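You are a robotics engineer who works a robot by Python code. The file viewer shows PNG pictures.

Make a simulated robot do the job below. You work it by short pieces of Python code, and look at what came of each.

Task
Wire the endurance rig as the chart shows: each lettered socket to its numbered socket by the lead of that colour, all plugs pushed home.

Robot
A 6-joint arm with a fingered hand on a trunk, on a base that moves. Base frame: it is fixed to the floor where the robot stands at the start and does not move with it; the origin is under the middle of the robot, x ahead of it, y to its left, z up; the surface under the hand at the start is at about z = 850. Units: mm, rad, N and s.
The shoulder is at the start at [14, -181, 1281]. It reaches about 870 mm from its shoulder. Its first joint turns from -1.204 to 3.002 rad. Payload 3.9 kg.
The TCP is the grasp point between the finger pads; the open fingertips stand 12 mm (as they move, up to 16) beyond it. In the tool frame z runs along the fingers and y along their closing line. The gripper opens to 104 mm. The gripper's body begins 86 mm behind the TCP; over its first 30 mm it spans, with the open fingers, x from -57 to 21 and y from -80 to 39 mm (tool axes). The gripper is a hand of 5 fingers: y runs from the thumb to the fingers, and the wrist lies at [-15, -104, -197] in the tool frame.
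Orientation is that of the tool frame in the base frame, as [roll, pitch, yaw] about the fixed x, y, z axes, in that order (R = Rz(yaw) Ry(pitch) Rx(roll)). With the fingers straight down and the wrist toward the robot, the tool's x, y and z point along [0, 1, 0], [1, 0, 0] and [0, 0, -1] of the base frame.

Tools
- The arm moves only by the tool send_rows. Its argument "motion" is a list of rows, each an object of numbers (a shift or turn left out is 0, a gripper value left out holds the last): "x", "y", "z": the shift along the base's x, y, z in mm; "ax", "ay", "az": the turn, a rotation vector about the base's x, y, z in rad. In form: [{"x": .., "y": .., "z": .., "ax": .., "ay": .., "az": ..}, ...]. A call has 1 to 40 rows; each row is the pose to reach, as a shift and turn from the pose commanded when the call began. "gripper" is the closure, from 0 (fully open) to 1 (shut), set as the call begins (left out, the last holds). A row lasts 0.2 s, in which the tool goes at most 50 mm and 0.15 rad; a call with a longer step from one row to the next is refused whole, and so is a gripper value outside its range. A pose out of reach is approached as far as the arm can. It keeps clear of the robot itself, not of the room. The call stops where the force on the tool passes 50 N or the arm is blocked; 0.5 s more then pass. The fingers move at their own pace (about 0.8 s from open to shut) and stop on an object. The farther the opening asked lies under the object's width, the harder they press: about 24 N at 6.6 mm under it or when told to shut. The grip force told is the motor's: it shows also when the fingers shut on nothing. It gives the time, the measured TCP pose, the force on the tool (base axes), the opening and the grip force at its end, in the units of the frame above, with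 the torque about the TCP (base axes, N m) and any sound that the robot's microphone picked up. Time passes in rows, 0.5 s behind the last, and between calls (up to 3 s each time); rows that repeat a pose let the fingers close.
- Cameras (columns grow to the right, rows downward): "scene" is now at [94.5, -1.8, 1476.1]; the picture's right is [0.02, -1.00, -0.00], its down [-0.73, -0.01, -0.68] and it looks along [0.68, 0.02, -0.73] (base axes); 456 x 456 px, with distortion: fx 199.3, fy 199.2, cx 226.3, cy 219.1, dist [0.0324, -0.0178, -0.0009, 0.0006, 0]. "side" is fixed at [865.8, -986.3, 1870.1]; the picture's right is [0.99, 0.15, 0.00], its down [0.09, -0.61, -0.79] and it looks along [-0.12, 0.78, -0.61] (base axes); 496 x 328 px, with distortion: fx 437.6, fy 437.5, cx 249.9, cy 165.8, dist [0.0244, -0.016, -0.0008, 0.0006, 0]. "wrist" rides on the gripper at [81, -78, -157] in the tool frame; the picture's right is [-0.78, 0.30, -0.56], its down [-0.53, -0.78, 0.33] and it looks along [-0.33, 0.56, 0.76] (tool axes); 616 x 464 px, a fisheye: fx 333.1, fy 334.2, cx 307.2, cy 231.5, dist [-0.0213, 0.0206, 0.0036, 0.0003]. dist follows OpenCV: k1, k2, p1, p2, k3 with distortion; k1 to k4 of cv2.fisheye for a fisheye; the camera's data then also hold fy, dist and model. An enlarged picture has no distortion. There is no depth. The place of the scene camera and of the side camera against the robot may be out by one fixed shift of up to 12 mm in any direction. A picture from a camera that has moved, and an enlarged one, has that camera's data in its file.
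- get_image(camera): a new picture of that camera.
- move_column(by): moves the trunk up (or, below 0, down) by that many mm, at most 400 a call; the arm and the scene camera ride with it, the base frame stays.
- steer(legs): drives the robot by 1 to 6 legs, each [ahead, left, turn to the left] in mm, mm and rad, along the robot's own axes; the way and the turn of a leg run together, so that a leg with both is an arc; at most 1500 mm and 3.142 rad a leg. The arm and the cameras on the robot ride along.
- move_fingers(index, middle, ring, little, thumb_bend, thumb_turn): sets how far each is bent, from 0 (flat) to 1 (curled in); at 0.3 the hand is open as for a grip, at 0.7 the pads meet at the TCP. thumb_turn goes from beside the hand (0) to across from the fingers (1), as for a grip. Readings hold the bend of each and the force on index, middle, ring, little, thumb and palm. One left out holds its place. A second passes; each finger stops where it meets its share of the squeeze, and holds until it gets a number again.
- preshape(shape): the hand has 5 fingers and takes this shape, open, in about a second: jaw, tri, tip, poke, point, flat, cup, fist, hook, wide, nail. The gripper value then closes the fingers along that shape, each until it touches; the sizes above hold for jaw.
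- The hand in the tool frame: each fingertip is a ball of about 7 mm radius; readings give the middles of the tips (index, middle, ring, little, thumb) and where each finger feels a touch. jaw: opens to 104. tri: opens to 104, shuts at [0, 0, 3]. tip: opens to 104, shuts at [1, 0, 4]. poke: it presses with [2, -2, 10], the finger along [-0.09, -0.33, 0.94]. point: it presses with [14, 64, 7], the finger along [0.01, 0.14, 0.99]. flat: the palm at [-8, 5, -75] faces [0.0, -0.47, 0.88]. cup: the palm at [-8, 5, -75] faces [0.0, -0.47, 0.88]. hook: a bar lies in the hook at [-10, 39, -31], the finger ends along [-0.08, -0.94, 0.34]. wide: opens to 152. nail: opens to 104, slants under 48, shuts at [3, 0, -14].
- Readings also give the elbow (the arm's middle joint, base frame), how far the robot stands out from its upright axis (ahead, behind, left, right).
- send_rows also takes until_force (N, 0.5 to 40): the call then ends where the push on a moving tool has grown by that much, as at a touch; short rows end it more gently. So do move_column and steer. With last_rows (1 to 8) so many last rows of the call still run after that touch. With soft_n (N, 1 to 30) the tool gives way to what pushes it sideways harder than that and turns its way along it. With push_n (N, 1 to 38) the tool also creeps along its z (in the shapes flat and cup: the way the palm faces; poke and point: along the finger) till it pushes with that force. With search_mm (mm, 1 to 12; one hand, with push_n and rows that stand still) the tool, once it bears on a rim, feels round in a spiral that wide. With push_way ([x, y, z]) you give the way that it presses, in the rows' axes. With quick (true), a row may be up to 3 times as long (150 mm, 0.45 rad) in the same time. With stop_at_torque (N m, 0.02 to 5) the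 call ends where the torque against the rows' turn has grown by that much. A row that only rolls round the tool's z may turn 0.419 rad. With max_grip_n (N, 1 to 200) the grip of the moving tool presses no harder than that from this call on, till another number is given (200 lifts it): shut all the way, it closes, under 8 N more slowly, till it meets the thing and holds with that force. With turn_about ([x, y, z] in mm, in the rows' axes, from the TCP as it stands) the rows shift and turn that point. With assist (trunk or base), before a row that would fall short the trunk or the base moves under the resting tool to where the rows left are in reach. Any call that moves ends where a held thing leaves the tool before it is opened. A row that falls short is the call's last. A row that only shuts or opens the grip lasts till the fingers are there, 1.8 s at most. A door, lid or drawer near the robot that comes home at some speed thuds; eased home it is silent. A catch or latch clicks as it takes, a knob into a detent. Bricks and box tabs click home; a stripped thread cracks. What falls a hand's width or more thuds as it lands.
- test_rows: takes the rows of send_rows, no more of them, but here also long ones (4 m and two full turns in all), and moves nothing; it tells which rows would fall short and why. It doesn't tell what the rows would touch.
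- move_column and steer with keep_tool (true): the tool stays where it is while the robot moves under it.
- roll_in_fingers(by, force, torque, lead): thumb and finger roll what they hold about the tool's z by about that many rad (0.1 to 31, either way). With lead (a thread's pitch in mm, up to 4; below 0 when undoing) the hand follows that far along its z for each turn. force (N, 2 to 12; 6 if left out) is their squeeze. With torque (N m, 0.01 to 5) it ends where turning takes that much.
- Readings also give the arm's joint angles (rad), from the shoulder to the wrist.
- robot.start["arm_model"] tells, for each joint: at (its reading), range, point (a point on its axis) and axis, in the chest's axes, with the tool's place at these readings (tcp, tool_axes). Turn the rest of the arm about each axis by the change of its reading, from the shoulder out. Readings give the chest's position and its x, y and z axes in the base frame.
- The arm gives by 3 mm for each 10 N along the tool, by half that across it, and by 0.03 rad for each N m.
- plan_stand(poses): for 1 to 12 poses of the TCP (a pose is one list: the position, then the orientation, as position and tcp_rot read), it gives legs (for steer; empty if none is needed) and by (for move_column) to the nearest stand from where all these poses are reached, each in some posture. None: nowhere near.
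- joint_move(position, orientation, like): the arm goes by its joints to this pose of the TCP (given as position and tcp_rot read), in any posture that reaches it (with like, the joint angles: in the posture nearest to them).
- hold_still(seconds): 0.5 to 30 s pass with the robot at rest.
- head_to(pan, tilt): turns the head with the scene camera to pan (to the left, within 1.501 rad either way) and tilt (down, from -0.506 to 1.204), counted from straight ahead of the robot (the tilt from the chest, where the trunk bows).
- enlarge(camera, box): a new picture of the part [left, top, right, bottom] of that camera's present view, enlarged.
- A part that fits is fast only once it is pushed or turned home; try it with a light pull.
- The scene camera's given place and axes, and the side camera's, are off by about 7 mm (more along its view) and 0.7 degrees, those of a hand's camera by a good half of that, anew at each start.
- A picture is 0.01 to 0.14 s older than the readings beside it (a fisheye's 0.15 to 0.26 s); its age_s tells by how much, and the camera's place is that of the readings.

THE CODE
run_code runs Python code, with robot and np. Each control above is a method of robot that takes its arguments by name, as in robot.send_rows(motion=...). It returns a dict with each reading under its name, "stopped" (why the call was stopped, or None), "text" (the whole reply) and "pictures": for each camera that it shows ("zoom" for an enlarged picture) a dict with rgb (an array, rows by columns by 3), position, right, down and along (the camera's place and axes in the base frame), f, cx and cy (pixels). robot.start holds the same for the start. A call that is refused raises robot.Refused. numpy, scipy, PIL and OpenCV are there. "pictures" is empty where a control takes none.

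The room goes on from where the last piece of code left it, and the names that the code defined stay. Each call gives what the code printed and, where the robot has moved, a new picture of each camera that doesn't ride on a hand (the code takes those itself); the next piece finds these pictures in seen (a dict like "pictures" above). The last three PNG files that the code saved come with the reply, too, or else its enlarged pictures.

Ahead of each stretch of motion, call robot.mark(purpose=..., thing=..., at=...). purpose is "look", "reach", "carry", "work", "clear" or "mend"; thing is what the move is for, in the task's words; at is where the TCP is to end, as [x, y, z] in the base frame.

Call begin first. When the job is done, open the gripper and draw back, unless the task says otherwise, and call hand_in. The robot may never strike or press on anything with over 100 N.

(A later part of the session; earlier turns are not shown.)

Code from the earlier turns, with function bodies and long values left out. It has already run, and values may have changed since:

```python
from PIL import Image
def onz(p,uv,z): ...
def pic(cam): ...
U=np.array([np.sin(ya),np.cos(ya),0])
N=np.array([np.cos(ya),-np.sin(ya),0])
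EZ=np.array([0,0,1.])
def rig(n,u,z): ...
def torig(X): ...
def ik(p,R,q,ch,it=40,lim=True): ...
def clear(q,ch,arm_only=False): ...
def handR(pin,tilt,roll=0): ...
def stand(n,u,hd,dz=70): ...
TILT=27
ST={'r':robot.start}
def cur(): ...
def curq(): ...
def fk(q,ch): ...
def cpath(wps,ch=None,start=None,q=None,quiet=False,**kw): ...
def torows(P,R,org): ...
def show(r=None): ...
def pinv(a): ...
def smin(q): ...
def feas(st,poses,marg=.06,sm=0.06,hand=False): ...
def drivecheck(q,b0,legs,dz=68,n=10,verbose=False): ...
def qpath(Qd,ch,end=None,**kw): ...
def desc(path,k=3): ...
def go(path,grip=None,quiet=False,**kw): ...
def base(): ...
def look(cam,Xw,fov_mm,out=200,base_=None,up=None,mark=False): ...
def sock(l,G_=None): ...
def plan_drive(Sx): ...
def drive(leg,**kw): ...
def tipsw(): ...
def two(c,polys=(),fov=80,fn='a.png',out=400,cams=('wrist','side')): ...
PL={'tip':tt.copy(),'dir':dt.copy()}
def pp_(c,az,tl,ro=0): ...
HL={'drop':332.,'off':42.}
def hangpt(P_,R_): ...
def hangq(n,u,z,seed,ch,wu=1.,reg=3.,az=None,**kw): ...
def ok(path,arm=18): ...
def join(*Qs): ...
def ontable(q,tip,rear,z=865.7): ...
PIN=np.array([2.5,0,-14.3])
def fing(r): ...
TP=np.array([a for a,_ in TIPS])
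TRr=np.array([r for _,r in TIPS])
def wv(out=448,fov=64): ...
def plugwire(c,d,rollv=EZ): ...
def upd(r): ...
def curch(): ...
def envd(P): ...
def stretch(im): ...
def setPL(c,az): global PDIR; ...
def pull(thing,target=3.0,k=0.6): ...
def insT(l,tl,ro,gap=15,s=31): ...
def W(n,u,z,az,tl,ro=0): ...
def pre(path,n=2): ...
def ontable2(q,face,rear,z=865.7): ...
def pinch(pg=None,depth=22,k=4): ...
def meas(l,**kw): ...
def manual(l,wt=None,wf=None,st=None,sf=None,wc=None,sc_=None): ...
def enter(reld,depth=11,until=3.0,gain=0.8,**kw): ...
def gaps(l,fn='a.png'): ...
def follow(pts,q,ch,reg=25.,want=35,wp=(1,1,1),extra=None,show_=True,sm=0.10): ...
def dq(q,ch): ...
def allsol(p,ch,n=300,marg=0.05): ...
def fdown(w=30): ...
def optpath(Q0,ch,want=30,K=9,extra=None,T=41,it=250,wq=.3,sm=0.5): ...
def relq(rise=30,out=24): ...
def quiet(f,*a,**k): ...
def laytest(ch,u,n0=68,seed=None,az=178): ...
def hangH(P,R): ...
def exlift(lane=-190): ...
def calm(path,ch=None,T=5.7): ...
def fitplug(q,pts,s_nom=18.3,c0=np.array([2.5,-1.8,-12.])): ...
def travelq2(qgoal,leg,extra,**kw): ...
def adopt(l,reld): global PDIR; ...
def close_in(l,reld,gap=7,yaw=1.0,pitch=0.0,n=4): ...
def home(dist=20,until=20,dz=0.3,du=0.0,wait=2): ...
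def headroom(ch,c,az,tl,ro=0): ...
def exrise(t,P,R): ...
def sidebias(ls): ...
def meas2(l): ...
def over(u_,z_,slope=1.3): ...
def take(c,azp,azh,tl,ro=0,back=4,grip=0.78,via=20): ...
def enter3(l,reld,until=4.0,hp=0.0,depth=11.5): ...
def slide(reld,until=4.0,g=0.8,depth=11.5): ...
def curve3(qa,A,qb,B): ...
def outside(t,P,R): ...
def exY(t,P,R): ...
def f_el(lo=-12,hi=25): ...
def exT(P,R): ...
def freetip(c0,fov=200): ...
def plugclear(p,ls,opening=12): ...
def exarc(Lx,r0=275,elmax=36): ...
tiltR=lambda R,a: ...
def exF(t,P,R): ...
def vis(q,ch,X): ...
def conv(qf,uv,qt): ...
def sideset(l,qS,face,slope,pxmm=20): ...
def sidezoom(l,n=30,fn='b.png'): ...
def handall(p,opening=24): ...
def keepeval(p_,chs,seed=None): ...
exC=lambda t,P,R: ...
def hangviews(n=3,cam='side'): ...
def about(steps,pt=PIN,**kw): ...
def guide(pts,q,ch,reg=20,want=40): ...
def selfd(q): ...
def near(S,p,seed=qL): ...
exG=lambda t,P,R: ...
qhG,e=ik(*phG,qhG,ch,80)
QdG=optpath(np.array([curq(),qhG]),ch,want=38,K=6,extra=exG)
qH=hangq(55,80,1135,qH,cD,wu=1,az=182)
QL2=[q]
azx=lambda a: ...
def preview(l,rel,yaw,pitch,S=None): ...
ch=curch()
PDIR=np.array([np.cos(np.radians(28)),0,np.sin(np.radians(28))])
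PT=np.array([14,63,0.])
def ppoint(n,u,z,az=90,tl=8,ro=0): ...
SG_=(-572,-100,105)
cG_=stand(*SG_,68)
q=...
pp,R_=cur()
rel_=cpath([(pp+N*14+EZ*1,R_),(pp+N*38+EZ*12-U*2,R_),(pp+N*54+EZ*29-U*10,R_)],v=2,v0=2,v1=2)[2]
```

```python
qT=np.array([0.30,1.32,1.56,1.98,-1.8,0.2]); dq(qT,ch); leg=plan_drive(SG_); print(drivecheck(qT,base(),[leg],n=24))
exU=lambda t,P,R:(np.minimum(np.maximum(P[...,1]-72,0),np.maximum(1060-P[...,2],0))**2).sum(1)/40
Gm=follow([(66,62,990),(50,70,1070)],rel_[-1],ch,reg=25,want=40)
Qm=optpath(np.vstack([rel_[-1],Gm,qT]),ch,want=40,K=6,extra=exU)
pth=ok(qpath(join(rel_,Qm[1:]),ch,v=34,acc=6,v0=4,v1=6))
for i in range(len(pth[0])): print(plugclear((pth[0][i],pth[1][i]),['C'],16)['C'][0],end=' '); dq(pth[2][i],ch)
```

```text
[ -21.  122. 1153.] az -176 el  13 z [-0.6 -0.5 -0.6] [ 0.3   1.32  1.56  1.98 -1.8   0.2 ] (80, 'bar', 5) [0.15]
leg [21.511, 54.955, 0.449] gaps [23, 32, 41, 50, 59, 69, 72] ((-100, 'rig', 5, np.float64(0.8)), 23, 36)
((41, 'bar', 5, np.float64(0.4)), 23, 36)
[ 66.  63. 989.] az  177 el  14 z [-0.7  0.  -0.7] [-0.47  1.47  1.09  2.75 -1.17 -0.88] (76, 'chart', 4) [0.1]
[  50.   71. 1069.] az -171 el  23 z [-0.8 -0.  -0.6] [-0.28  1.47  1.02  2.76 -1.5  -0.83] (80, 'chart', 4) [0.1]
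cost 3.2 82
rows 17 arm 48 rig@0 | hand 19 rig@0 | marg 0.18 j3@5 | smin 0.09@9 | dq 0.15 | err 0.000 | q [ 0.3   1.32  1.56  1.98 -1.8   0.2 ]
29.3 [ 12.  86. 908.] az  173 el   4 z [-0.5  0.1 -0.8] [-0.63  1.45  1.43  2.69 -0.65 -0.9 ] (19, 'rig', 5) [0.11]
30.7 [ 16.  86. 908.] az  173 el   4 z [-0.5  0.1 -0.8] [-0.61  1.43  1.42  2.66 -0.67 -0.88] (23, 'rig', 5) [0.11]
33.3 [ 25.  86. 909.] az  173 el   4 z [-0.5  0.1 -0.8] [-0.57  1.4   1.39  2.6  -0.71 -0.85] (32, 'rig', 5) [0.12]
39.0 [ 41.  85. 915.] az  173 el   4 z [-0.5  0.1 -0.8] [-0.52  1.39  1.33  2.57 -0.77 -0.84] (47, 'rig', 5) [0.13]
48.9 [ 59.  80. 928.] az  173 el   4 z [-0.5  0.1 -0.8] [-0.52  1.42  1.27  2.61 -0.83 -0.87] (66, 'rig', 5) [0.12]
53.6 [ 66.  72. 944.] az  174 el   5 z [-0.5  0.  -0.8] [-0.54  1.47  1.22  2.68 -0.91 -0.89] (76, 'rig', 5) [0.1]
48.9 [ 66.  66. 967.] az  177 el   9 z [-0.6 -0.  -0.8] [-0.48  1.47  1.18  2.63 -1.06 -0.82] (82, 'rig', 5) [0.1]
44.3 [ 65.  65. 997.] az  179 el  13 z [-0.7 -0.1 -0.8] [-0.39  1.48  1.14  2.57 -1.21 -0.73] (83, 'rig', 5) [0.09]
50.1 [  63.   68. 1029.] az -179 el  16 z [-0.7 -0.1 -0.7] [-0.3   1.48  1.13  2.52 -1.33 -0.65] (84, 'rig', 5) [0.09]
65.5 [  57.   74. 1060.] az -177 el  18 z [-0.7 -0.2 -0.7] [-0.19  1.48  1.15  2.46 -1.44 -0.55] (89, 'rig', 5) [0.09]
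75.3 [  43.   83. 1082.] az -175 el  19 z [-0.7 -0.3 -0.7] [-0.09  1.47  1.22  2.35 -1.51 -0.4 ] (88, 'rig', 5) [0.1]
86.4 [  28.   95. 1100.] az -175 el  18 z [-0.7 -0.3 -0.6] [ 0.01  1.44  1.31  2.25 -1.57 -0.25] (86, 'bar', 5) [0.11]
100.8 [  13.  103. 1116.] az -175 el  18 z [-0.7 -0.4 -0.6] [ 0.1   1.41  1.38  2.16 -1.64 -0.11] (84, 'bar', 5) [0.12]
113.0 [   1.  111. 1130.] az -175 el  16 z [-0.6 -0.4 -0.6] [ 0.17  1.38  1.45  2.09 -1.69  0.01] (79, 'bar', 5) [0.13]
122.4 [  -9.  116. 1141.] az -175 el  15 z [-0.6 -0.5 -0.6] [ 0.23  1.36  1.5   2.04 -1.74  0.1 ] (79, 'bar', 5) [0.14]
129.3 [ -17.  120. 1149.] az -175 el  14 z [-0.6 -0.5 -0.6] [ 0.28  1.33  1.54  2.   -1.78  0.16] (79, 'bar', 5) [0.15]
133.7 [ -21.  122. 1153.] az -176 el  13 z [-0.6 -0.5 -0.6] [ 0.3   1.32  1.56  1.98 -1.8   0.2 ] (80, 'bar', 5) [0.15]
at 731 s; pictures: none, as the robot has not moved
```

```python
robot.mark(purpose='clear',thing='green plug in socket 2',at=pth[0][5].tolist())
r=go(pre(pth,2),grip=0.85); fing(r)
robot.mark(purpose='reach',thing='blue lead, to draw it away from the rig',at=ppoint(-141,361,868)[0].tolist())
leg=plan_drive(SG_); chk=drivecheck(curq(),base(),[leg],n=24); assert chk[0][0]>32
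r=drive(leg); ch=curch()
r=upd(robot.preshape(shape='point')); show(r); print(r['fingertips'],r['bend'])
p=pic('side'); q=look('side',rig(60,130,940),360,560); pp,R_=cur(); q2=look('side',pp,260,560); Image.fromarray(np.hstack([q['rgb'],q2['rgb']])).save('a.png')
robot.get_image(camera='wrist'); Image.fromarray(pic('wrist')['rgb']).save('b.png')
```

```text
t=737.0 rig [ -18.9  121.1 1155.7] F(n,u,z) [-0.6  0.4  0.4] w 16.7 g 0.1 q [ 0.27  1.35  1.57  2.   -1.77  0.19] stop: None
  tips [2.7, 16.5, -14.3] [1.9, -15.8, -14.3] f 0.0 0.0 []
leg [21.49, 55.256, 0.449] gaps [23, 32, 41, 50, 59, 69, 72] ((43, 'bar', 5, np.float64(0.4)), 23, 36)
t=739.2 rig [-229.5  333.5 1155.9] F(n,u,z) [ 0.2 -0.4 -0.4] w 16.7 g 0.0 q [ 0.28  1.35  1.57  2.   -1.77  0.19] stop: None
stand [-574. -101.] 104.8 gap [75. 39.]
t=740.8 rig [-230.3  332.6 1154.2] F(n,u,z) [ 0.2 -0.5 -0.2] w 0.0 g 0.0 q [ 0.28  1.35  1.57  2.   -1.77  0.19] stop: None
[[14.0, 63.0, -0.8], [-10.3, -6.8, -54.9], [-24.5, -11.5, -56.6], [-38.1, -11.5, -61.9], [19.1, 34.5, -28.1]] [0.28, 0.98, 0.96, 0.96, 0.99, 0.59]
at 741 s; pictures: scene, side, a.png, b.png
```

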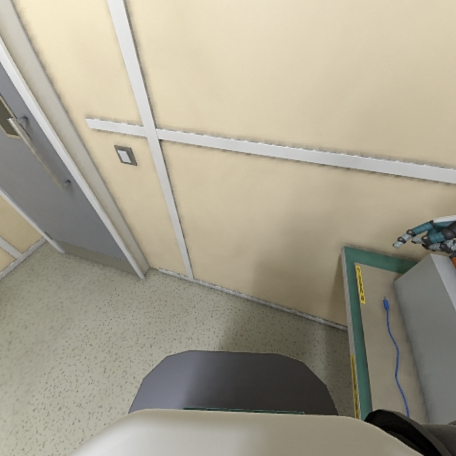

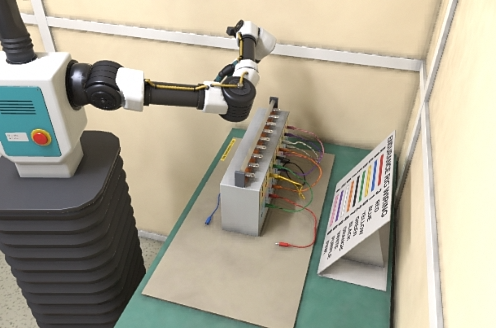

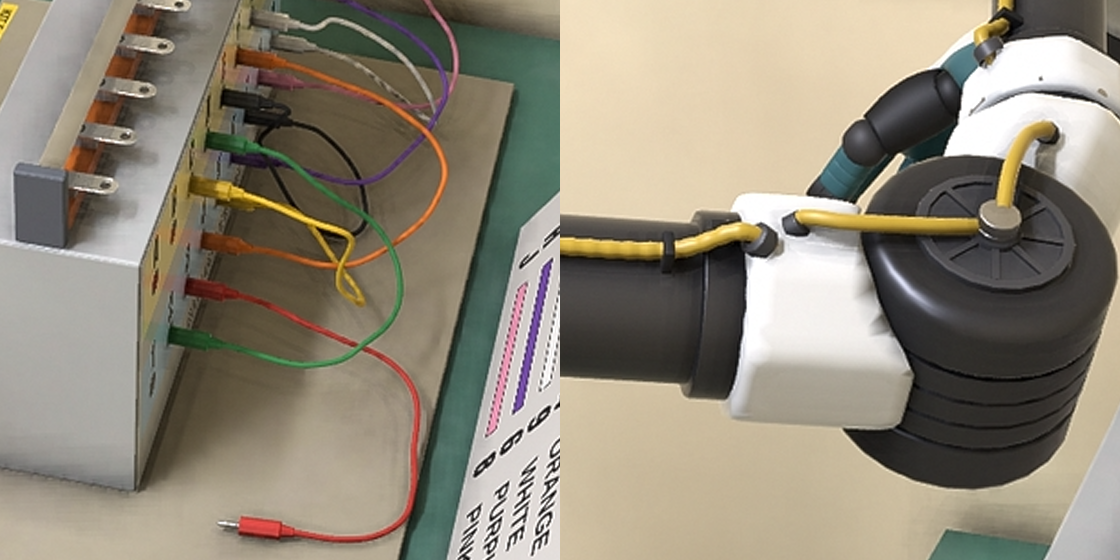

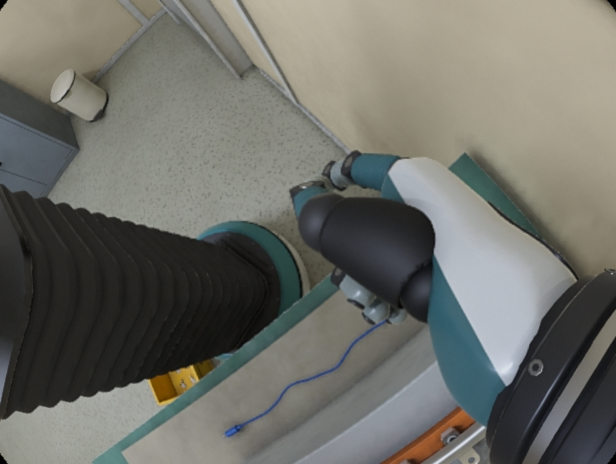

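```python
print(TP,TRr); TP0,TRr0=TP.copy(),TRr.copy()
FPt=np.array([[14,63,-1],[13,60,-22],[11,56,-42],[8,40,-62],[19,34,-28],[22,10,-24.]]); FRt=np.array([7,8,9,11,8,11.])
def ptclear(p): 
    e=envd(p[0]+FPt@p[1].T); return round(float((np.minimum(e['rig'],e['bar'])-FRt).min())),round(float((e['table']-FRt).min()))
PT=np.array([14,63,-0.8]); p1=ppoint(-146,361,905,90,10,0); q1,e=ik(*p1,qhG,ch,80); dq(q1,ch); print(ptclear(p1))
def exP(t,P,R):
    Rr=np.einsum('ij,...jk->...ik',np.array([N,U,EZ]),R); F=P[...,None,:]+np.einsum('...ij,mj->...mi',Rr,FPt)
    lim=-119-np.minimum(45,17+(1-t)*150)[None,:,None]
    c=(np.maximum(F[...,0]+FRt-lim,0)**2*(F[...,2]<1090)).sum((1,2))/30
    return c+(np.maximum(905+(1-t)*190-F[...,0,2],0)**2).sum(1)/60
Qd=optpath(np.array([curq(),q1]),ch,want=38,K=6,extra=exP)
pth=ok(qpath(Qd,ch,end=p1,v=40,acc=7,v0=6,v1=5))
for i in range(0,len(pth[0]),2): print(ptclear((pth[0][i],pth[1][i])),torig(pth[0][i]+pth[1][i]@PT).round(0),selfd(pth[2][i]).round(),end=' '); dq(pth[2][i],ch)
print(robot.test_rows(motion=torows(pth[0][1:],pth[1][1:],cur()))['text'][:60])
```

```text
[[  3.    12.   -14.  ]
 [  2.   -14.   -14.  ]
 [  2.   -36.   -15.  ]
 [  3.    29.   -20.  ]
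 [  3.    43.   -40.  ]
 [  0.   -40.   -40.  ]
 [-27.    15.   -38.  ]
 [-42.    15.   -45.  ]
 [ 27.67   0.    -2.03]] [ 8  9 10  9 10 11 10 10  3]
[-209.  347.  902.] az   90 el -18 z [ 0.   0.2 -1. ] [-0.08  0.42  1.8  -0.25 -1.75  1.87] (48, 'rig', 5) [0.38]
(18, 39)
cost 6.1 80
rows 24 arm 38 rig@15 | hand 38 rig@15 | marg 0.10 j4@14 | smin 0.14@0 | dq 0.13 | err 0.000 | q [-0.08  0.42  1.8  -0.25 -1.75  1.87]
Traceback (most recent call last):
  File "code425", line 12, in <module>
    pth=ok(qpath(Qd,ch,end=p1,v=40,acc=7,v0=6,v1=5))
  File "code64", line 7, in ok
    if not good: raise RuntimeError('path not ok: clear %.0f smin %.2f err %.1f'%(c.min(),smin(Q).min(),e))
                 ^^^^^^^^^^^^^^^^^^^^^^^^^^^^^^^^^^^^^^^^^^^^^^^^^^^^^^^^^^^^^^^^^^^^^^^^^^^^^^^^^^^^^^^^^^
RuntimeError: path not ok: clear 38 smin 0.14 err 2.3
at 741 s; pictures: none, as the robot has not moved
```

```python
ch=curch(); q1,e=ik(*p1,q1,ch,80)
Qd=optpath(np.array([curq(),q1]),ch,want=38,K=6,extra=exP)
pth=ok(qpath(Qd,ch,end=p1,v=40,acc=7,v0=6,v1=5))
for i in list(range(0,len(pth[0]),2))+[-1]: print(ptclear((pth[0][i],pth[1][i])),torig(pth[0][i]+pth[1][i]@PT).round(0),selfd(pth[2][i]).round(),end=' '); dq(pth[2][i],ch)
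print(robot.test_rows(motion=torows(pth[0][1:],pth[1][1:],cur()))['text'][:60])
```

```text
cost 6.0 76
rows 24 arm 38 rig@15 | hand 38 rig@15 | marg 0.10 j4@14 | smin 0.14@0 | dq 0.13 | err 0.000 | q [-0.07  0.43  1.8  -0.25 -1.76  1.87]
(163, 267) [-274.  375. 1133.] [322.] [-230.  333. 1154.] az -150 el  13 z [-0.3 -0.7 -0.6] [ 0.28  1.35  1.57  2.   -1.77  0.19] (107, 'bar', 2) [0.14]
(154, 255) [-271.  381. 1120.] [319.] [-230.  338. 1145.] az -153 el  11 z [-0.3 -0.7 -0.7] [ 0.28  1.32  1.59  1.92 -1.77  0.26] (101, 'bar', 2) [0.15]
(137, 231) [-264.  396. 1097.] [310.] [-231.  349. 1126.] az -160 el   5 z [-0.3 -0.7 -0.7] [ 0.29  1.27  1.63  1.77 -1.78  0.39] (87, 'bar', 2) [0.16]
(115, 198) [-253.  414. 1064.] [291.] [-233.  363. 1098.] az -170 el  -4 z [-0.3 -0.6 -0.7] [ 0.28  1.18  1.69  1.53 -1.79  0.59] (67, 'bar', 2) [0.17]
(95, 170) [-238.  428. 1036.] [269.] [-234.  375. 1072.] az  180 el -12 z [-0.3 -0.6 -0.8] [ 0.26  1.09  1.75  1.29 -1.82  0.78] (52, 'bar', 2) [0.18]
(80, 147) [-224.  437. 1012.] [245.] [-235.  383. 1046.] az  168 el -20 z [-0.3 -0.5 -0.8] [ 0.23  0.99  1.81  1.03 -1.86  0.96] (44, 'rig', 5) [0.19]
(71, 126) [-211.  439.  992.] [216.] [-237.  387. 1020.] az  154 el -25 z [-0.3 -0.4 -0.9] [ 0.19  0.87  1.85  0.77 -1.89  1.13] (39, 'rig', 5) [0.21]
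(59, 106) [-196.  435.  972.] [187.] [-235.  388.  995.] az  139 el -28 z [-0.3 -0.3 -0.9] [ 0.15  0.76  1.86  0.52 -1.91  1.28] (38, 'rig', 5) [0.23]
(48, 87) [-182.  421.  952.] [158.] [-231.  382.  968.] az  124 el -28 z [-0.2 -0.1 -1. ] [ 0.1   0.65  1.86  0.28 -1.9   1.43] (39, 'rig', 2) [0.26]
(40, 67) [-170.  399.  933.] [128.] [-227.  370.  940.] az  109 el -25 z [-0.1  0.  -1. ] [ 0.02  0.55  1.86  0.04 -1.85  1.6 ] (48, 'rig', 5) [0.3]
(29, 51) [-157.  378.  916.] [106.] [-218.  357.  918.] az   97 el -21 z [-0.1  0.1 -1. ] [-0.04  0.47  1.83 -0.13 -1.8   1.76] (49, 'rig', 5) [0.34]
(20, 41) [-148.  364.  907.] [94.] [-211.  349.  905.] az   91 el -19 z [-0.   0.2 -1. ] [-0.07  0.43  1.81 -0.22 -1.76  1.85] (48, 'rig', 5) [0.37]
(18, 39) [-146.  361.  905.] [91.] [-209.  347.  902.] az   90 el -18 z [ 0.   0.2 -1. ] [-0.07  0.43  1.8  -0.25 -1.76  1.87] (48, 'rig', 5) [0.38]
every row is in reach
fingertips at the last pose, as now be
at 741 s; pictures: scene, side
```

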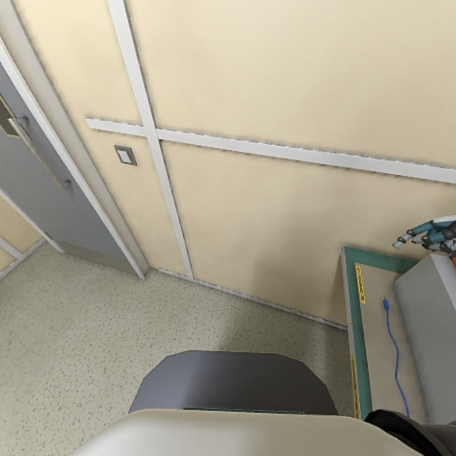

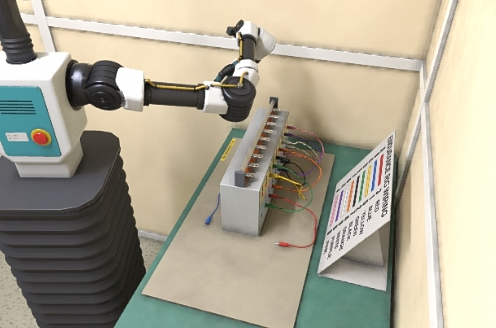

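```python
r=go(pth); print(r['fingertips']); robot.get_image(camera='wrist')
cB=rig(-162,365.6,865.7); tipw=tipsw()[0]; print(torig(tipw))
QQ=two(cB,plugwire(cB,pinv(86.5))+[tipw,rig(-142,361,866)],130,'a.png',600,cams=('wrist','scene'))
Image.fromarray(pic('wrist')['rgb']).save('b.png')
```

```text
t=746.5 rig [-208.6  346.3  901.9] F(n,u,z) [ 0.4 -0.5 -0.3] w 96.2 g 0.0 q [-0.08  0.43  1.8  -0.24 -1.74  1.88] stop: None
[[13.4, 61.9, 0.1], [-9.6, -7.4, -56.3], [-25.5, -10.2, -61.9], [-36.9, -9.8, -66.9], [16.6, 31.0, -26.9]]
[-146.72  359.7   903.97]
at 747 s; pictures: scene, side, a.png, b.png
```

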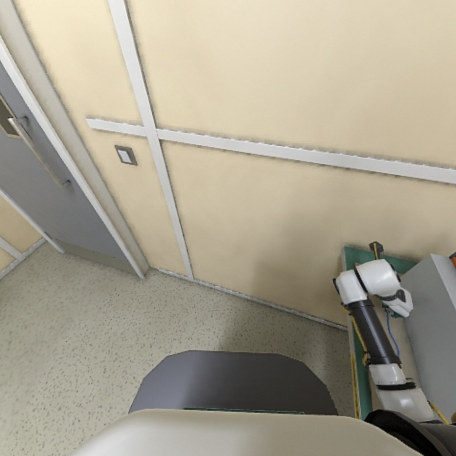

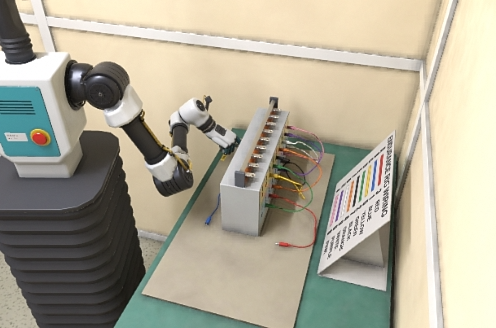

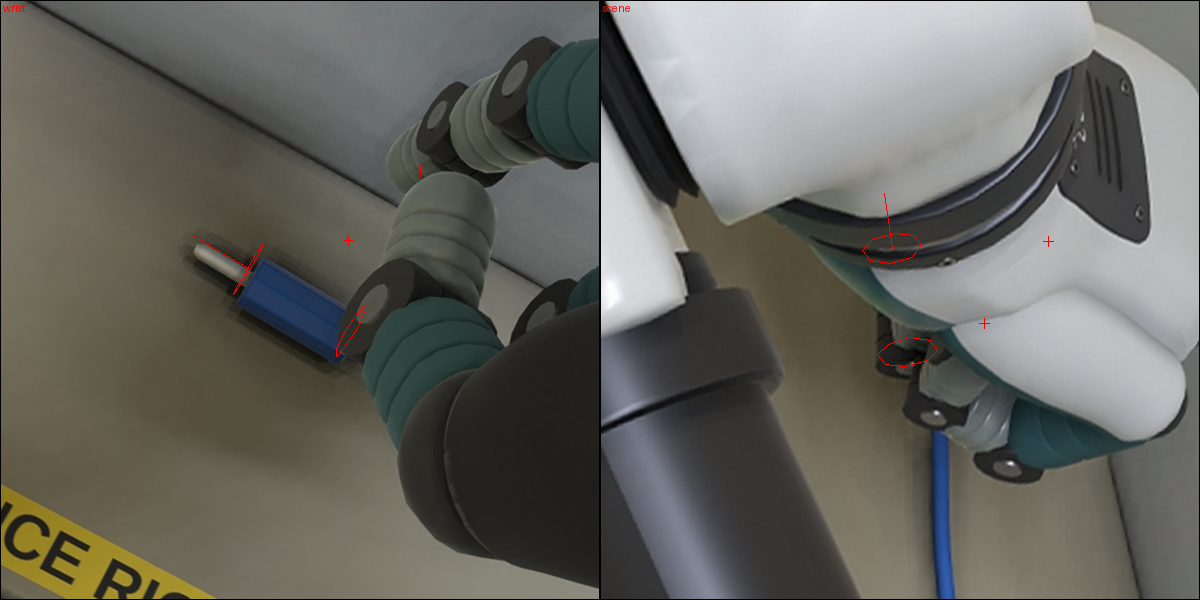

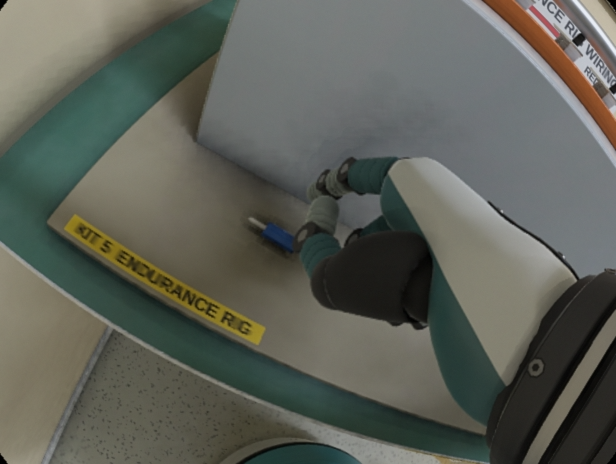

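```python
PT=np.array([13.7,62.5,-0.4]); ch=curch()
wps=[ppoint(-144,361,880,90,10),ppoint(-145,361,869,90,10),ppoint(-152,361,868.3,90,10),ppoint(-174,361,868.3,90,10)]
pth=ok(cpath(wps,v=6,v0=4,v1=3,acc=3))
for i in range(len(pth[0])): print(ptclear((pth[0][i],pth[1][i])),torig(pth[0][i]+pth[1][i]@PT).round(1),end='; ')
robot.mark(purpose='work',thing='blue lead, drawn away from the rig to make room for the fingers',at=pth[0][-1].tolist())
r=go(pth,until_force=5); fing(r); print(torig(tipsw()[0])); robot.get_image(camera='wrist'); robot.get_image(camera='wrist')
cB=rig(-187,365,865.7); QQ=two(cB,plugwire(cB,pinv(90)),110,'a.png',600,cams=('wrist','side'))
```

```text
rows 13 arm 50 self@12 | hand 43 table@11 | marg 0.27 j4@1 | smin 0.38@0 | dq 0.02 | err 0.000 | q [-0.04  0.29  1.68 -0.37 -1.66  1.87]
(18, 39) [-146.1  359.9  904.5]; (17, 34) [-145.3  360.3  899.7]; (16, 29) [-144.6  360.6  894.2]; (16, 23) [-144.2  360.8  888.7]; (16, 18) [-144.   361.   883.1]; (16, 12) [-144.   361.   877.5]; (16, 7) [-144.4  361.   871.9]; (19, 3) [-147.5  361.   868.5]; (25, 3) [-153.1  361.   868.3]; (30, 3) [-158.7  361.   868.3]; (36, 3) [-164.3  361.   868.3]; (41, 3) [-169.9  361.   868.3]; (46, 3) [-174.   361.   868.3]; t=749.5 rig [-238.   348.5  864.8] F(n,u,z) [-0.5  0.9 -0.4] w 0.0 g 0.1 q [-0.04  0.29  1.68 -0.37 -1.67  1.87] stop: None
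  tips [13.5, 63.3, 0.2] [16.6, 31.0, -26.9] f 0.3 0.1 []
[-174.62  361.59  866.64]
at 750 s; pictures: scene, side, a.png
```

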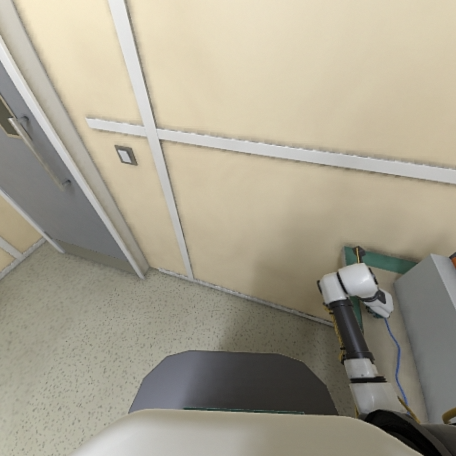

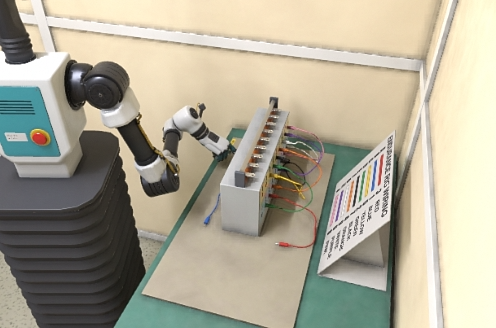

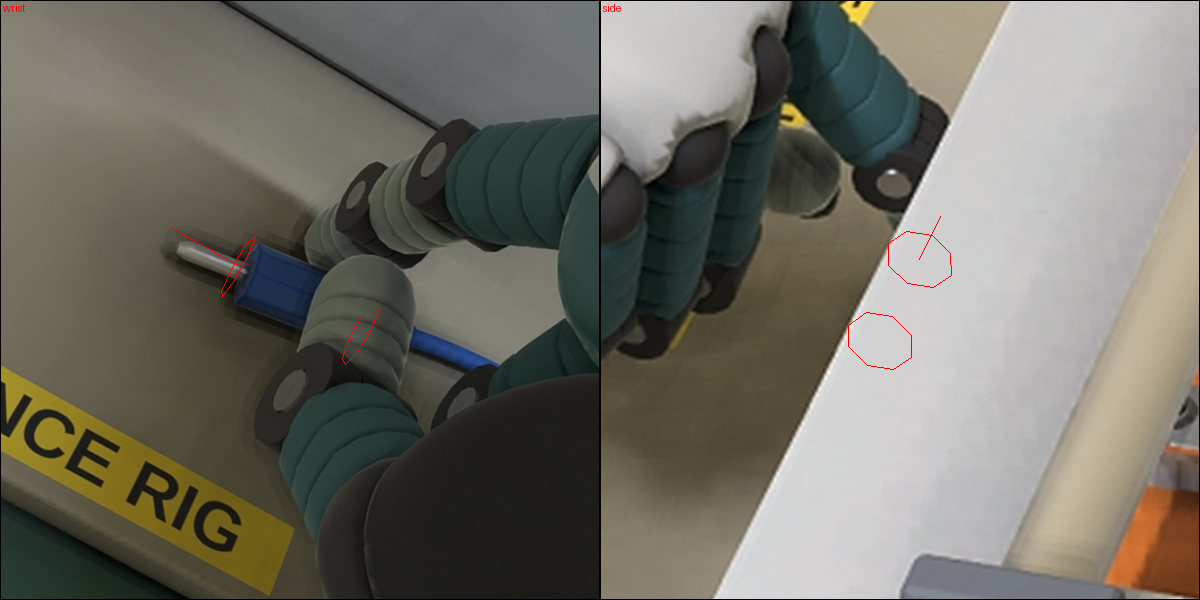

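```python
cB,azB=ontable(QQ[0],(178,245),(413,339)); print('(relief end hidden; rough)')
a=onz(QQ[0],(178,245),865.7); f=onz(QQ[0],(248,274),865.7); d=(a-f)/np.linalg.norm(a-f); cB=a-27*d; azB=np.degrees(np.arctan2(d@U,d@N)); print(torig(cB),azB)
pp,R_=cur(); p2=W(-212,362,906,95,27,0)
pth=ok(cpath([(pp+EZ*14+N*3,R_),p2],v=22,v0=4,v1=5,acc=5))
for i in range(len(pth[0])): print(ptclear((pth[0][i],pth[1][i])),torig(pth[0][i]+pth[1][i]@PT).round(0),end='; ')
robot.mark(purpose='reach',thing='blue lead',at=cB.tolist())
r=go(pth); r=upd(robot.preshape(shape='nail')); show(r); ch=curch()
ph=pp_(cB+30*EZ-5*pinv(azB),azB-2,29,0)
r=go(pre(ok(cpath([ph],v=10,v0=3,v1=3,acc=3)),3),grip=0.78); fing(r); robot.get_image(camera='wrist')
QQ=two(cB,plugwire(cB,pinv(azB)),80,'a.png',500,cams=('wrist',))
```

```text
len 48.1 centre [-185.3  362.7  865.7] az 99.1
(relief end hidden; rough)
[-185.71  362.67  865.7 ] 98.24977491787877
rows 8 arm 50 self@0 | hand 42 table@0 | marg 0.30 j4@2 | smin 0.38@6 | dq 0.09 | err 0.000 | q [-0.25  0.47  1.88 -0.31 -1.43  2.09]
(47, 2) [-175.  362.  867.]; (46, 7) [-174.  362.  873.]; (44, 17) [-172.  362.  882.]; (38, 30) [-167.  364.  895.]; (32, 40) [-160.  370.  905.]; (27, 45) [-156.  374.  910.]; (24, 47) [-153.  377.  912.]; (22, 47) [-151.  379.  913.]; t=751.9 rig [-211.6  362.9  905.5] F(n,u,z) [-0.3  0.1  0.7] w 95.8 g 0.0 q [-0.25  0.46  1.87 -0.32 -1.42  2.09] stop: None
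t=752.8 rig [-211.5  362.9  905.6] F(n,u,z) [-0.3  0.2 -0.9] w 92.4 g 0.2 q [-0.25  0.46  1.87 -0.32 -1.42  2.09] stop: None
rows 7 arm 45 rig@6 | hand 18 rig@6 | marg 0.60 j4@1 | smin 0.38@0 | dq 0.03 | err 0.000 | q [-0.32  0.53  1.8  -0.29 -1.27  2.19]
t=756.7 rig [-184.   361.5  883.4] F(n,u,z) [-0.6 -0.3  0.7] w 22.5 g 0.1 q [-0.32  0.53  1.8  -0.29 -1.27  2.19] stop: None
  tips [1.8, 17.8, -13.6] [2.0, -18.2, -14.7] f 0.1 0.0 []
at 757 s; pictures: scene, side, a.png
```

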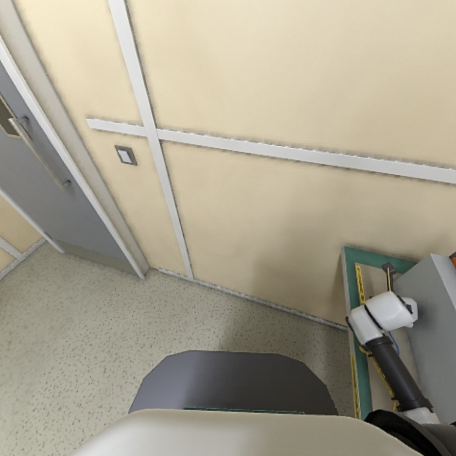

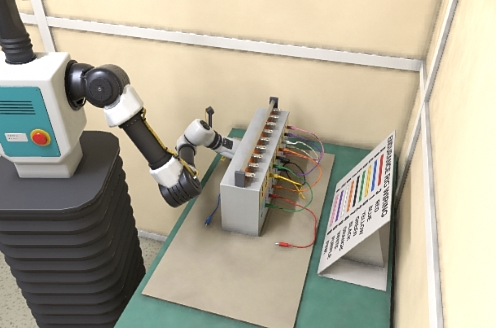

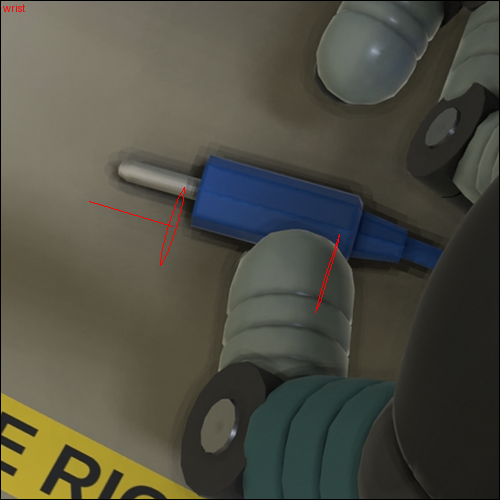

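```python
c,az=ontable(QQ[0],(117,169),(405,247))
pg=pp_(c+2.5*EZ-5*pinv(az)-N*2.0,93,29,-1); q_,e=ik(*pg,curq(),curch(),50); print(e,clear(q_,curch(),True),handall(pg,22.5))
print('tips rel plug',[(np.array([N,U,EZ])@(pg[0]+pg[1]@np.array(t)-c)).round(1) for t in (ST['r']['fingertips'][0],ST['r']['fingertips'][4])])
```

```text
len 48.4 centre [-177.8  361.4  865.7] az 100.2
9.981265180566783e-05 (59, 'rig', 2) {'chart': (333, [4.0, 46.0, -40.0]), 'table': (-1, [2.0, -41.0, -15.0]), 'rig': (4, [4.0, 46.0, -40.0])}
tips rel plug [array([16.7, -4.3,  1.9]), array([-19.3,  -6.5,   2.3])]
at 757 s; pictures: none, as the robot has not moved
```

```python
r=pinch(pg); setPL(c,az)
robot.get_image(camera='wrist'); QQ=two(c,plugwire(c,pinv(az)),80,'a.png',500,cams=('wrist',))
```

```text
t=759.2 rig [-179.4  361.   853.4] F(n,u,z) [ 0.  -0.2  0.1] w 22.2 g 0.0 q [-0.27  0.46  1.67 -0.38 -1.22  2.22] stop: stopped in row 10: the force on the tool changed by as much as was asked; the commanded pose now lies on the row's line, as far along as the tool got
tip heights [866.48 867.47]
t=761.8 rig [-180.6  360.6  853.3] F(n,u,z) [-0.9 -0.8  3.3] w 5.7 g 6.1 q [-0.27  0.46  1.67 -0.39 -1.22  2.22] stop: None
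  tips [3.9, 8.1, -13.1] [3.0, -13.3, -14.2] f 6.1 6.4 ['touch: [[4.0, 3.8, -12.4], -, -, -, [3.8, -8.1, -12.4]]']
PL [30.  -0.1  2.6] [ 0.87 -0.12  0.48] pinch from face 18.0 c [  2.2   3.7 -12.9]
at 762 s; pictures: scene, side, a.png
```

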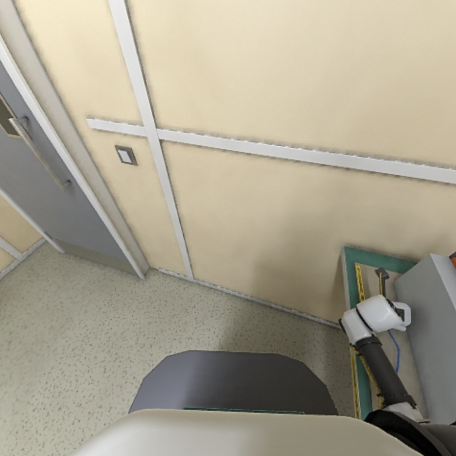

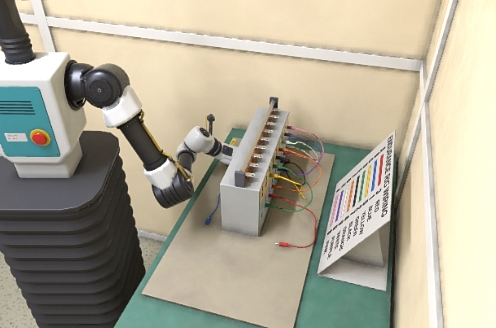

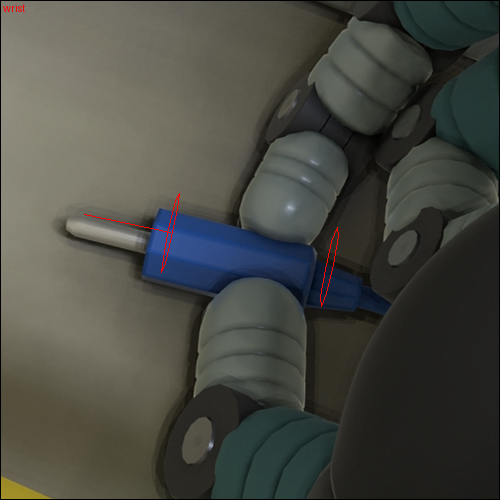

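```python
c,az=ontable(QQ[0],(65,225),(360,293)); setPL(c,az); ch=curch()
for hd in (68,70,72,74):
    S=stand(-518,-122,hd,68); cc,qq=feas(S,[insT('B',19,5,gap=6,s=33),insT('B',19,5,gap=-24,s=33)],sm=0); c2,q2=feas(S,[insT('1',28,0,gap=6,s=33),insT('1',28,0,gap=-24,s=33)],sm=0)
    print(hd,'B',cc.round(),smin(qq).round(2),vis(qq[0],S,sock('B')),'1',c2.round(),smin(q2).round(2),vis(q2[0],S,sock('1')),laytest(S,45,50,seed=QL2[0])[:3])
SB_=(-518,-122,72); cB_=stand(*SB_,68)
HL['off']=22.; qH=hangq(55,45,1138,qH,cB_,wu=1,az=182); dq(qH,ch); print(hangpt(*fk(qH,ch))[0])
Qi=np.vstack([curq(),QdG[::-1][::20][1:],qH])
Qd=optpath(Qi,ch,want=35,K=9,extra=exlift(-200))
for q in Qd[::10]: print(hangpt(*fk(q,ch))[0][0].round(0),end=' '); dq(q,ch)
```

```text
len 48.0 centre [-181.2  363.4  865.7] az 99.2
PL [31.9 -3.   3.6] [ 0.87 -0.1   0.48] pinch from face 20.5 c [  1.9   0.6 -13.1]
68 B [80. 57.] [0.2  0.17] -3 1 [74. 45.] [0.24 0.23] -9 ([0, 0, 0, 0], np.float64(0.13), 94)
70 B [80. 57.] [0.15 0.1 ] -6 1 [74. 45.] [0.22 0.21] -5 ([0, 0, 0, 0], np.float64(0.11), 97)
72 B [ 80. -99.] [0.07 0.01] 2 1 [74. 45.] [0.2  0.17] -10 ([0, 0, 0, 0], np.float64(0.1), 102)
74 B [-99. -99.] [0.01 0.01] 48 1 [74. 45.] [0.17 0.13] -5 ([0, 0, 0, 0], np.float64(0.1), 105)
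hang [  55.   45. 1138.] tcp [   8.   45. 1485.] az -178 el 29 [ 1.09  1.41  1.36  2.31 -1.84  0.61] (159, 'wall', 4) [0.14]
[-228.  324. 1484.] az -145 el  29 z [-0.8 -0.4 -0.5] [ 1.09  1.41  1.36  2.31 -1.84  0.61] (184, 'bar', 2) [0.14]
[[-188.51  349.2  1136.83]]
cost 17.6 86
[-174.  315.  533.] [-181.  361.  853.] az   99 el   0 z [-0.   0.5 -0.9] [-0.27  0.46  1.67 -0.39 -1.22  2.22] (11, 'table', 5) [0.44]
[-199.  346.  612.] [-207.  391.  933.] az  102 el  -0 z [-0.   0.5 -0.9] [-0.18  0.49  1.85 -0.31 -1.43  2.05] (41, 'rig', 5) [0.38]
[-203.  365.  655.] [-215.  408.  972.] az  106 el  -5 z [-0.1  0.4 -0.9] [-0.08  0.56  1.92 -0.15 -1.57  1.9 ] (40, 'rig', 2) [0.32]
[-198.  385.  686.] [-215.  425.  998.] az  112 el -10 z [-0.1  0.3 -0.9] [ 0.02  0.65  1.92  0.05 -1.67  1.77] (34, 'rig', 2) [0.28]
[-200.  400.  727.] [-221.  436. 1037.] az  119 el -12 z [-0.2  0.2 -1. ] [ 0.11  0.74  1.94  0.23 -1.75  1.67] (39, 'rig', 2) [0.23]
[-201.  410.  767.] [-228.  441. 1076.] az  127 el -14 z [-0.3  0.1 -1. ] [ 0.19  0.84  1.97  0.42 -1.8   1.58] (46, 'bar', 2) [0.19]
[-199.  418.  803.] [-231.  444. 1111.] az  136 el -14 z [-0.3  0.1 -1. ] [ 0.27  0.95  1.96  0.64 -1.82  1.49] (54, 'bar', 2) [0.16]
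[-200.  423.  842.] [-236.  445. 1151.] az  144 el -13 z [-0.4 -0.  -0.9] [ 0.37  1.03  1.94  0.84 -1.84  1.41] (61, 'bar', 2) [0.14]
[-200.  425.  881.] [-239.  441. 1192.] az  152 el -11 z [-0.4 -0.1 -0.9] [ 0.47  1.09  1.91  1.02 -1.86  1.31] (75, 'bar', 2) [0.14]
[-194.  423.  915.] [-237.  434. 1229.] az  159 el  -8 z [-0.4 -0.1 -0.9] [ 0.56  1.17  1.85  1.21 -1.86  1.21] (94, 'bar', 2) [0.13]
[-190.  419.  950.] [-235.  424. 1269.] az  166 el  -3 z [-0.5 -0.2 -0.8] [ 0.65  1.24  1.79  1.4  -1.85  1.11] (114, 'bar', 2) [0.13]
[-191.  412.  985.] [-237.  412. 1308.] az  173 el   2 z [-0.5 -0.2 -0.8] [ 0.74  1.28  1.73  1.56 -1.86  1.01] (131, 'bar', 2) [0.13]
[-189.  402. 1016.] [-236.  397. 1345.] az -179 el   8 z [-0.6 -0.3 -0.8] [ 0.82  1.32  1.66  1.71 -1.86  0.92] (145, 'wall', 5) [0.13]
[-186.  390. 1047.] [-232.  380. 1382.] az -172 el  15 z [-0.7 -0.3 -0.7] [ 0.89  1.36  1.58  1.88 -1.85  0.83] (160, 'bar', 2) [0.13]
[-186.  377. 1079.] [-231.  362. 1419.] az -164 el  21 z [-0.7 -0.3 -0.6] [ 0.97  1.39  1.5   2.03 -1.85  0.74] (171, 'bar', 2) [0.13]
[-189.  363. 1109.] [-232.  343. 1453.] az -154 el  25 z [-0.7 -0.3 -0.6] [ 1.04  1.4   1.44  2.17 -1.85  0.67] (178, 'bar', 2) [0.13]
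at 762 s; pictures: none, as the robot has not moved
```

```python
SB_=(-518,-122,69); cB_=stand(*SB_,68); qH=hangq(55,42,1138,qH,cB_,wu=1,az=182); print(hangpt(*fk(qH,ch))[0])
Qd=optpath(np.vstack([Qd[:-1:8],qH]),ch,want=35,K=9,extra=exlift(-200))
H=hangpt(*fk(Qd,ch))[0]; k=int(np.argmax(H[:,2]>872)); print(k,H[k])
p1=ok(qpath(Qd[:k+1],ch,v=36,acc=3,v0=4,v1=3)); p2=ok(calm(qpath(Qd[k:],ch,v=34,acc=5,v0=3,v1=4)))
cl=[handall((p1[0][i],p1[1][i]),12)['rig'][0] for i in range(len(p1[0]))]; print(cl,[torig(x).round(0).tolist() for x in p1[0][:5]])
print(hangpt(p2[0],p2[1])[0][::3].round(0).tolist())
assert min(cl)>=7
print(robot.test_rows(motion=torows(p1[0][1:],p1[1][1:],cur()))['text'][:30])
robot.mark(purpose='carry',thing='blue lead to socket B',at=p2[0][-1].tolist())
r=go(pre(p1,3),grip=1.0,max_grip_n=200); fing(r)
p=pic('side'); Image.fromarray(p['rgb']).resize((1240,820),Image.BICUBIC).save('a.png')
Qw=wv(600,64); Image.fromarray(stretch(Qw['rgb'])).save('b.png')
```

```text
hang [  55.   42. 1138.] tcp [   9.   43. 1487.] az -178 el 31 [ 1.09  1.35  1.37  2.3  -1.79  0.62] (159, 'wall', 4) [0.16]
[[-210.97  366.52 1136.82]]
cost 17.6 51
79 [-200.78  431.83  875.67]
rows 22 arm 35 rig@10 | hand 11 table@0 | marg 0.18 j4@21 | smin 0.14@21 | dq 0.14 | err 0.000 | q [ 0.46  1.08  1.9   1.   -1.83  1.32]
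rows 18 arm 73 bar@0 | hand 73 bar@0 | marg 0.18 j4@2 | smin 0.14@5 | dq 0.12 | err 0.000 | q [ 1.09  1.35  1.37  2.3  -1.79  0.62]
rows 24 arm 73 bar@0 | hand 73 bar@0 | marg 0.18 j4@3 | smin 0.14@8 | dq 0.11 | err 0.000 | q [ 1.09  1.35  1.37  2.3  -1.79  0.62]
[11, 13, 15, 19, 24, 29, 35, 40, 44, 40, 36, 44, 63, 79, 93, 107, 121, 135, 147, 156, 163, 166] [[-181.0, 361.0, 853.0], [-182.0, 363.0, 858.0], [-185.0, 366.0, 865.0], [-189.0, 371.0, 875.0], [-193.0, 376.0, 888.0]]
[[-201.0, 432.0, 876.0], [-200.0, 432.0, 881.0], [-198.0, 432.0, 908.0], [-198.0, 426.0, 964.0], [-201.0, 409.0, 1030.0], [-207.0, 388.0, 1088.0], [-211.0, 373.0, 1124.0], [-211.0, 367.0, 1136.0]]
every row is in reach
fingerti
t=767.1 rig [-240.1  450.5 1186.5] F(n,u,z) [ 1.1 -0.7 -0.8] w 3.5 g 11.9 q [ 0.46  1.08  1.91  1.   -1.84  1.32] stop: None
  tips [4.6, 7.3, -12.6] [3.0, -13.3, -14.2] f 10.5 9.8 ['touch: [[3.7, 2.8, -11.9], -, -, -, [3.6, -8.2, -10.4]]']
at 769 s; pictures: scene, side, a.png, b.png
```

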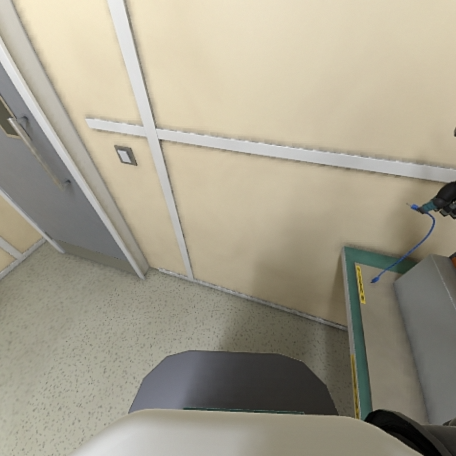

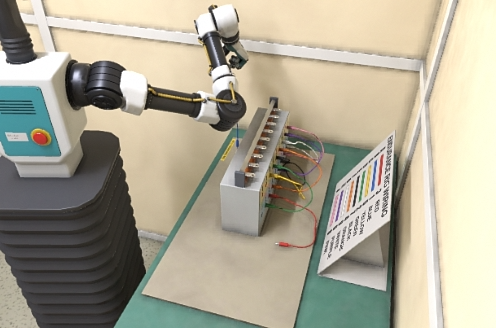

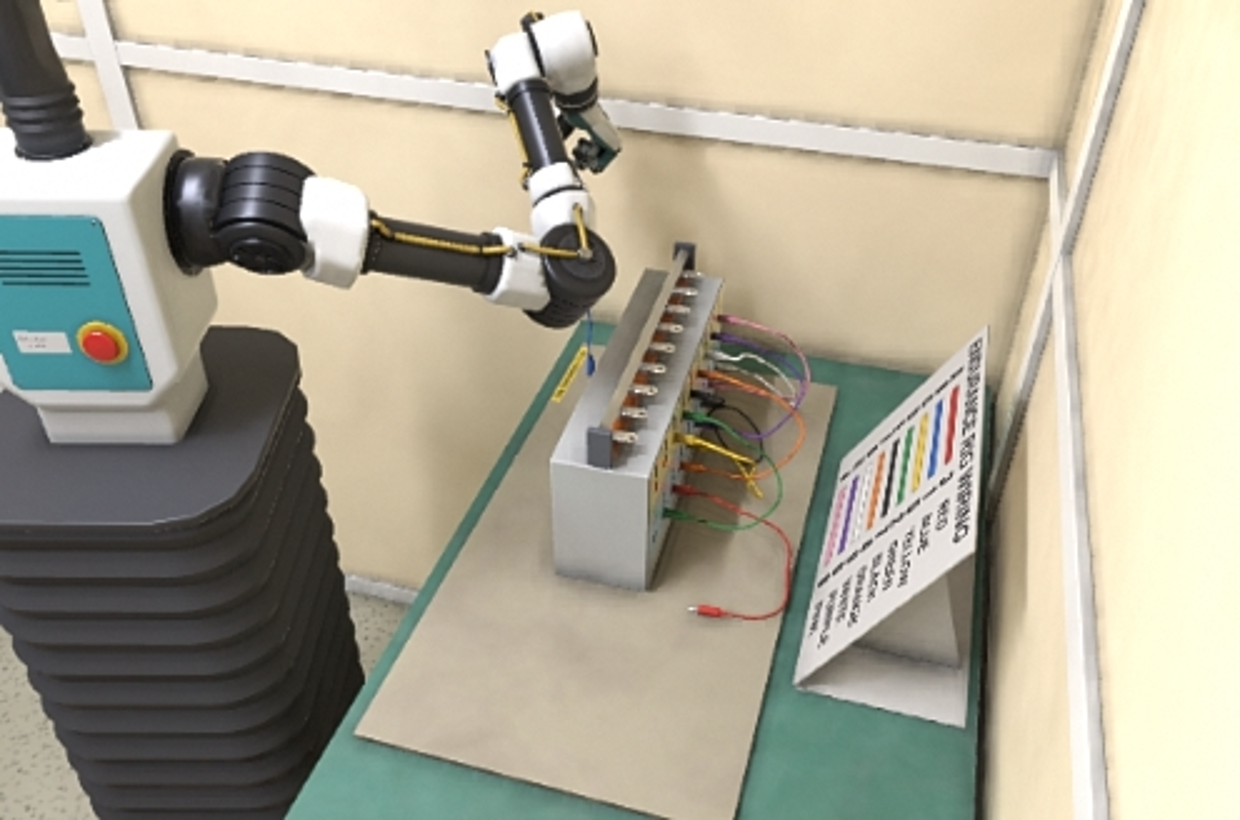

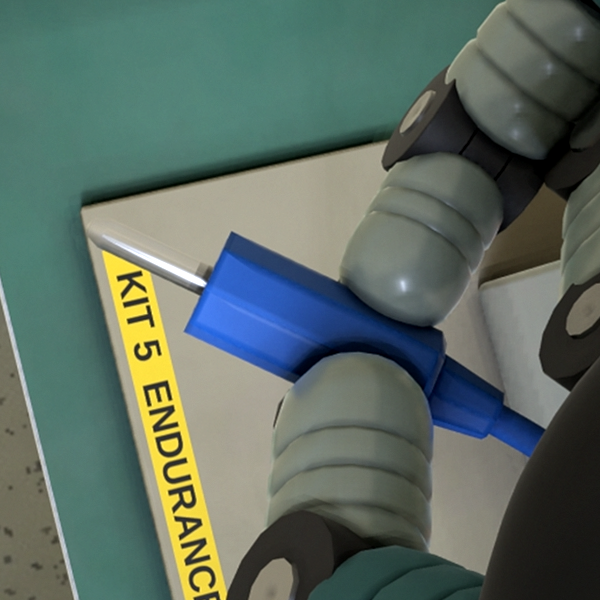

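```python
import inspect
print(PL, PDIR, HL if 'HL' in globals() else None, TILT, PIN)
print(torig(cur()[0]), base())
desc(p2)
pp,R_=cur()
Qw=look('wrist',pp+R_@PIN,80,600); 
H,_=hangpt(*fk(curq(),curch())); print(H)
qs=look('side',rig(*H[0])+EZ*150,600,600)
Image.fromarray(np.hstack([Qw['rgb'],qs['rgb']])).save('a.png')
```

```text
{'tip': array([31.93, -2.96,  3.59]), 'dir': array([ 0.87, -0.1 ,  0.48]), 'c': array([  1.92,   0.59, -13.13])} [ 0.87 -0.1   0.48] {'drop': 334.0, 'off': 22.0} 27 [  2.5   0.  -14.3]
[-240.14  450.53 1186.5 ] (167.1, -86.5, 1.722)
   0 [-240.  449. 1188.] pin az 145 el -10
   3 [-240.  448. 1194.] pin az 146 el -10
   6 [-241.  444. 1224.] pin az 152 el -7
   9 [-244.  429. 1287.] pin az 164 el 2
   12 [-248.  401. 1365.] pin az 179 el 15
   15 [-250.  370. 1431.] pin az -165 el 26
   18 [-250.  348. 1471.] pin az -153 el 32
   21 [-249.  341. 1485.] pin az -149 el 34
   23 [-249.  340. 1486.] pin az -148 el 34
[[-200.73  433.45  874.45]]
at 774 s; pictures: a.png
```

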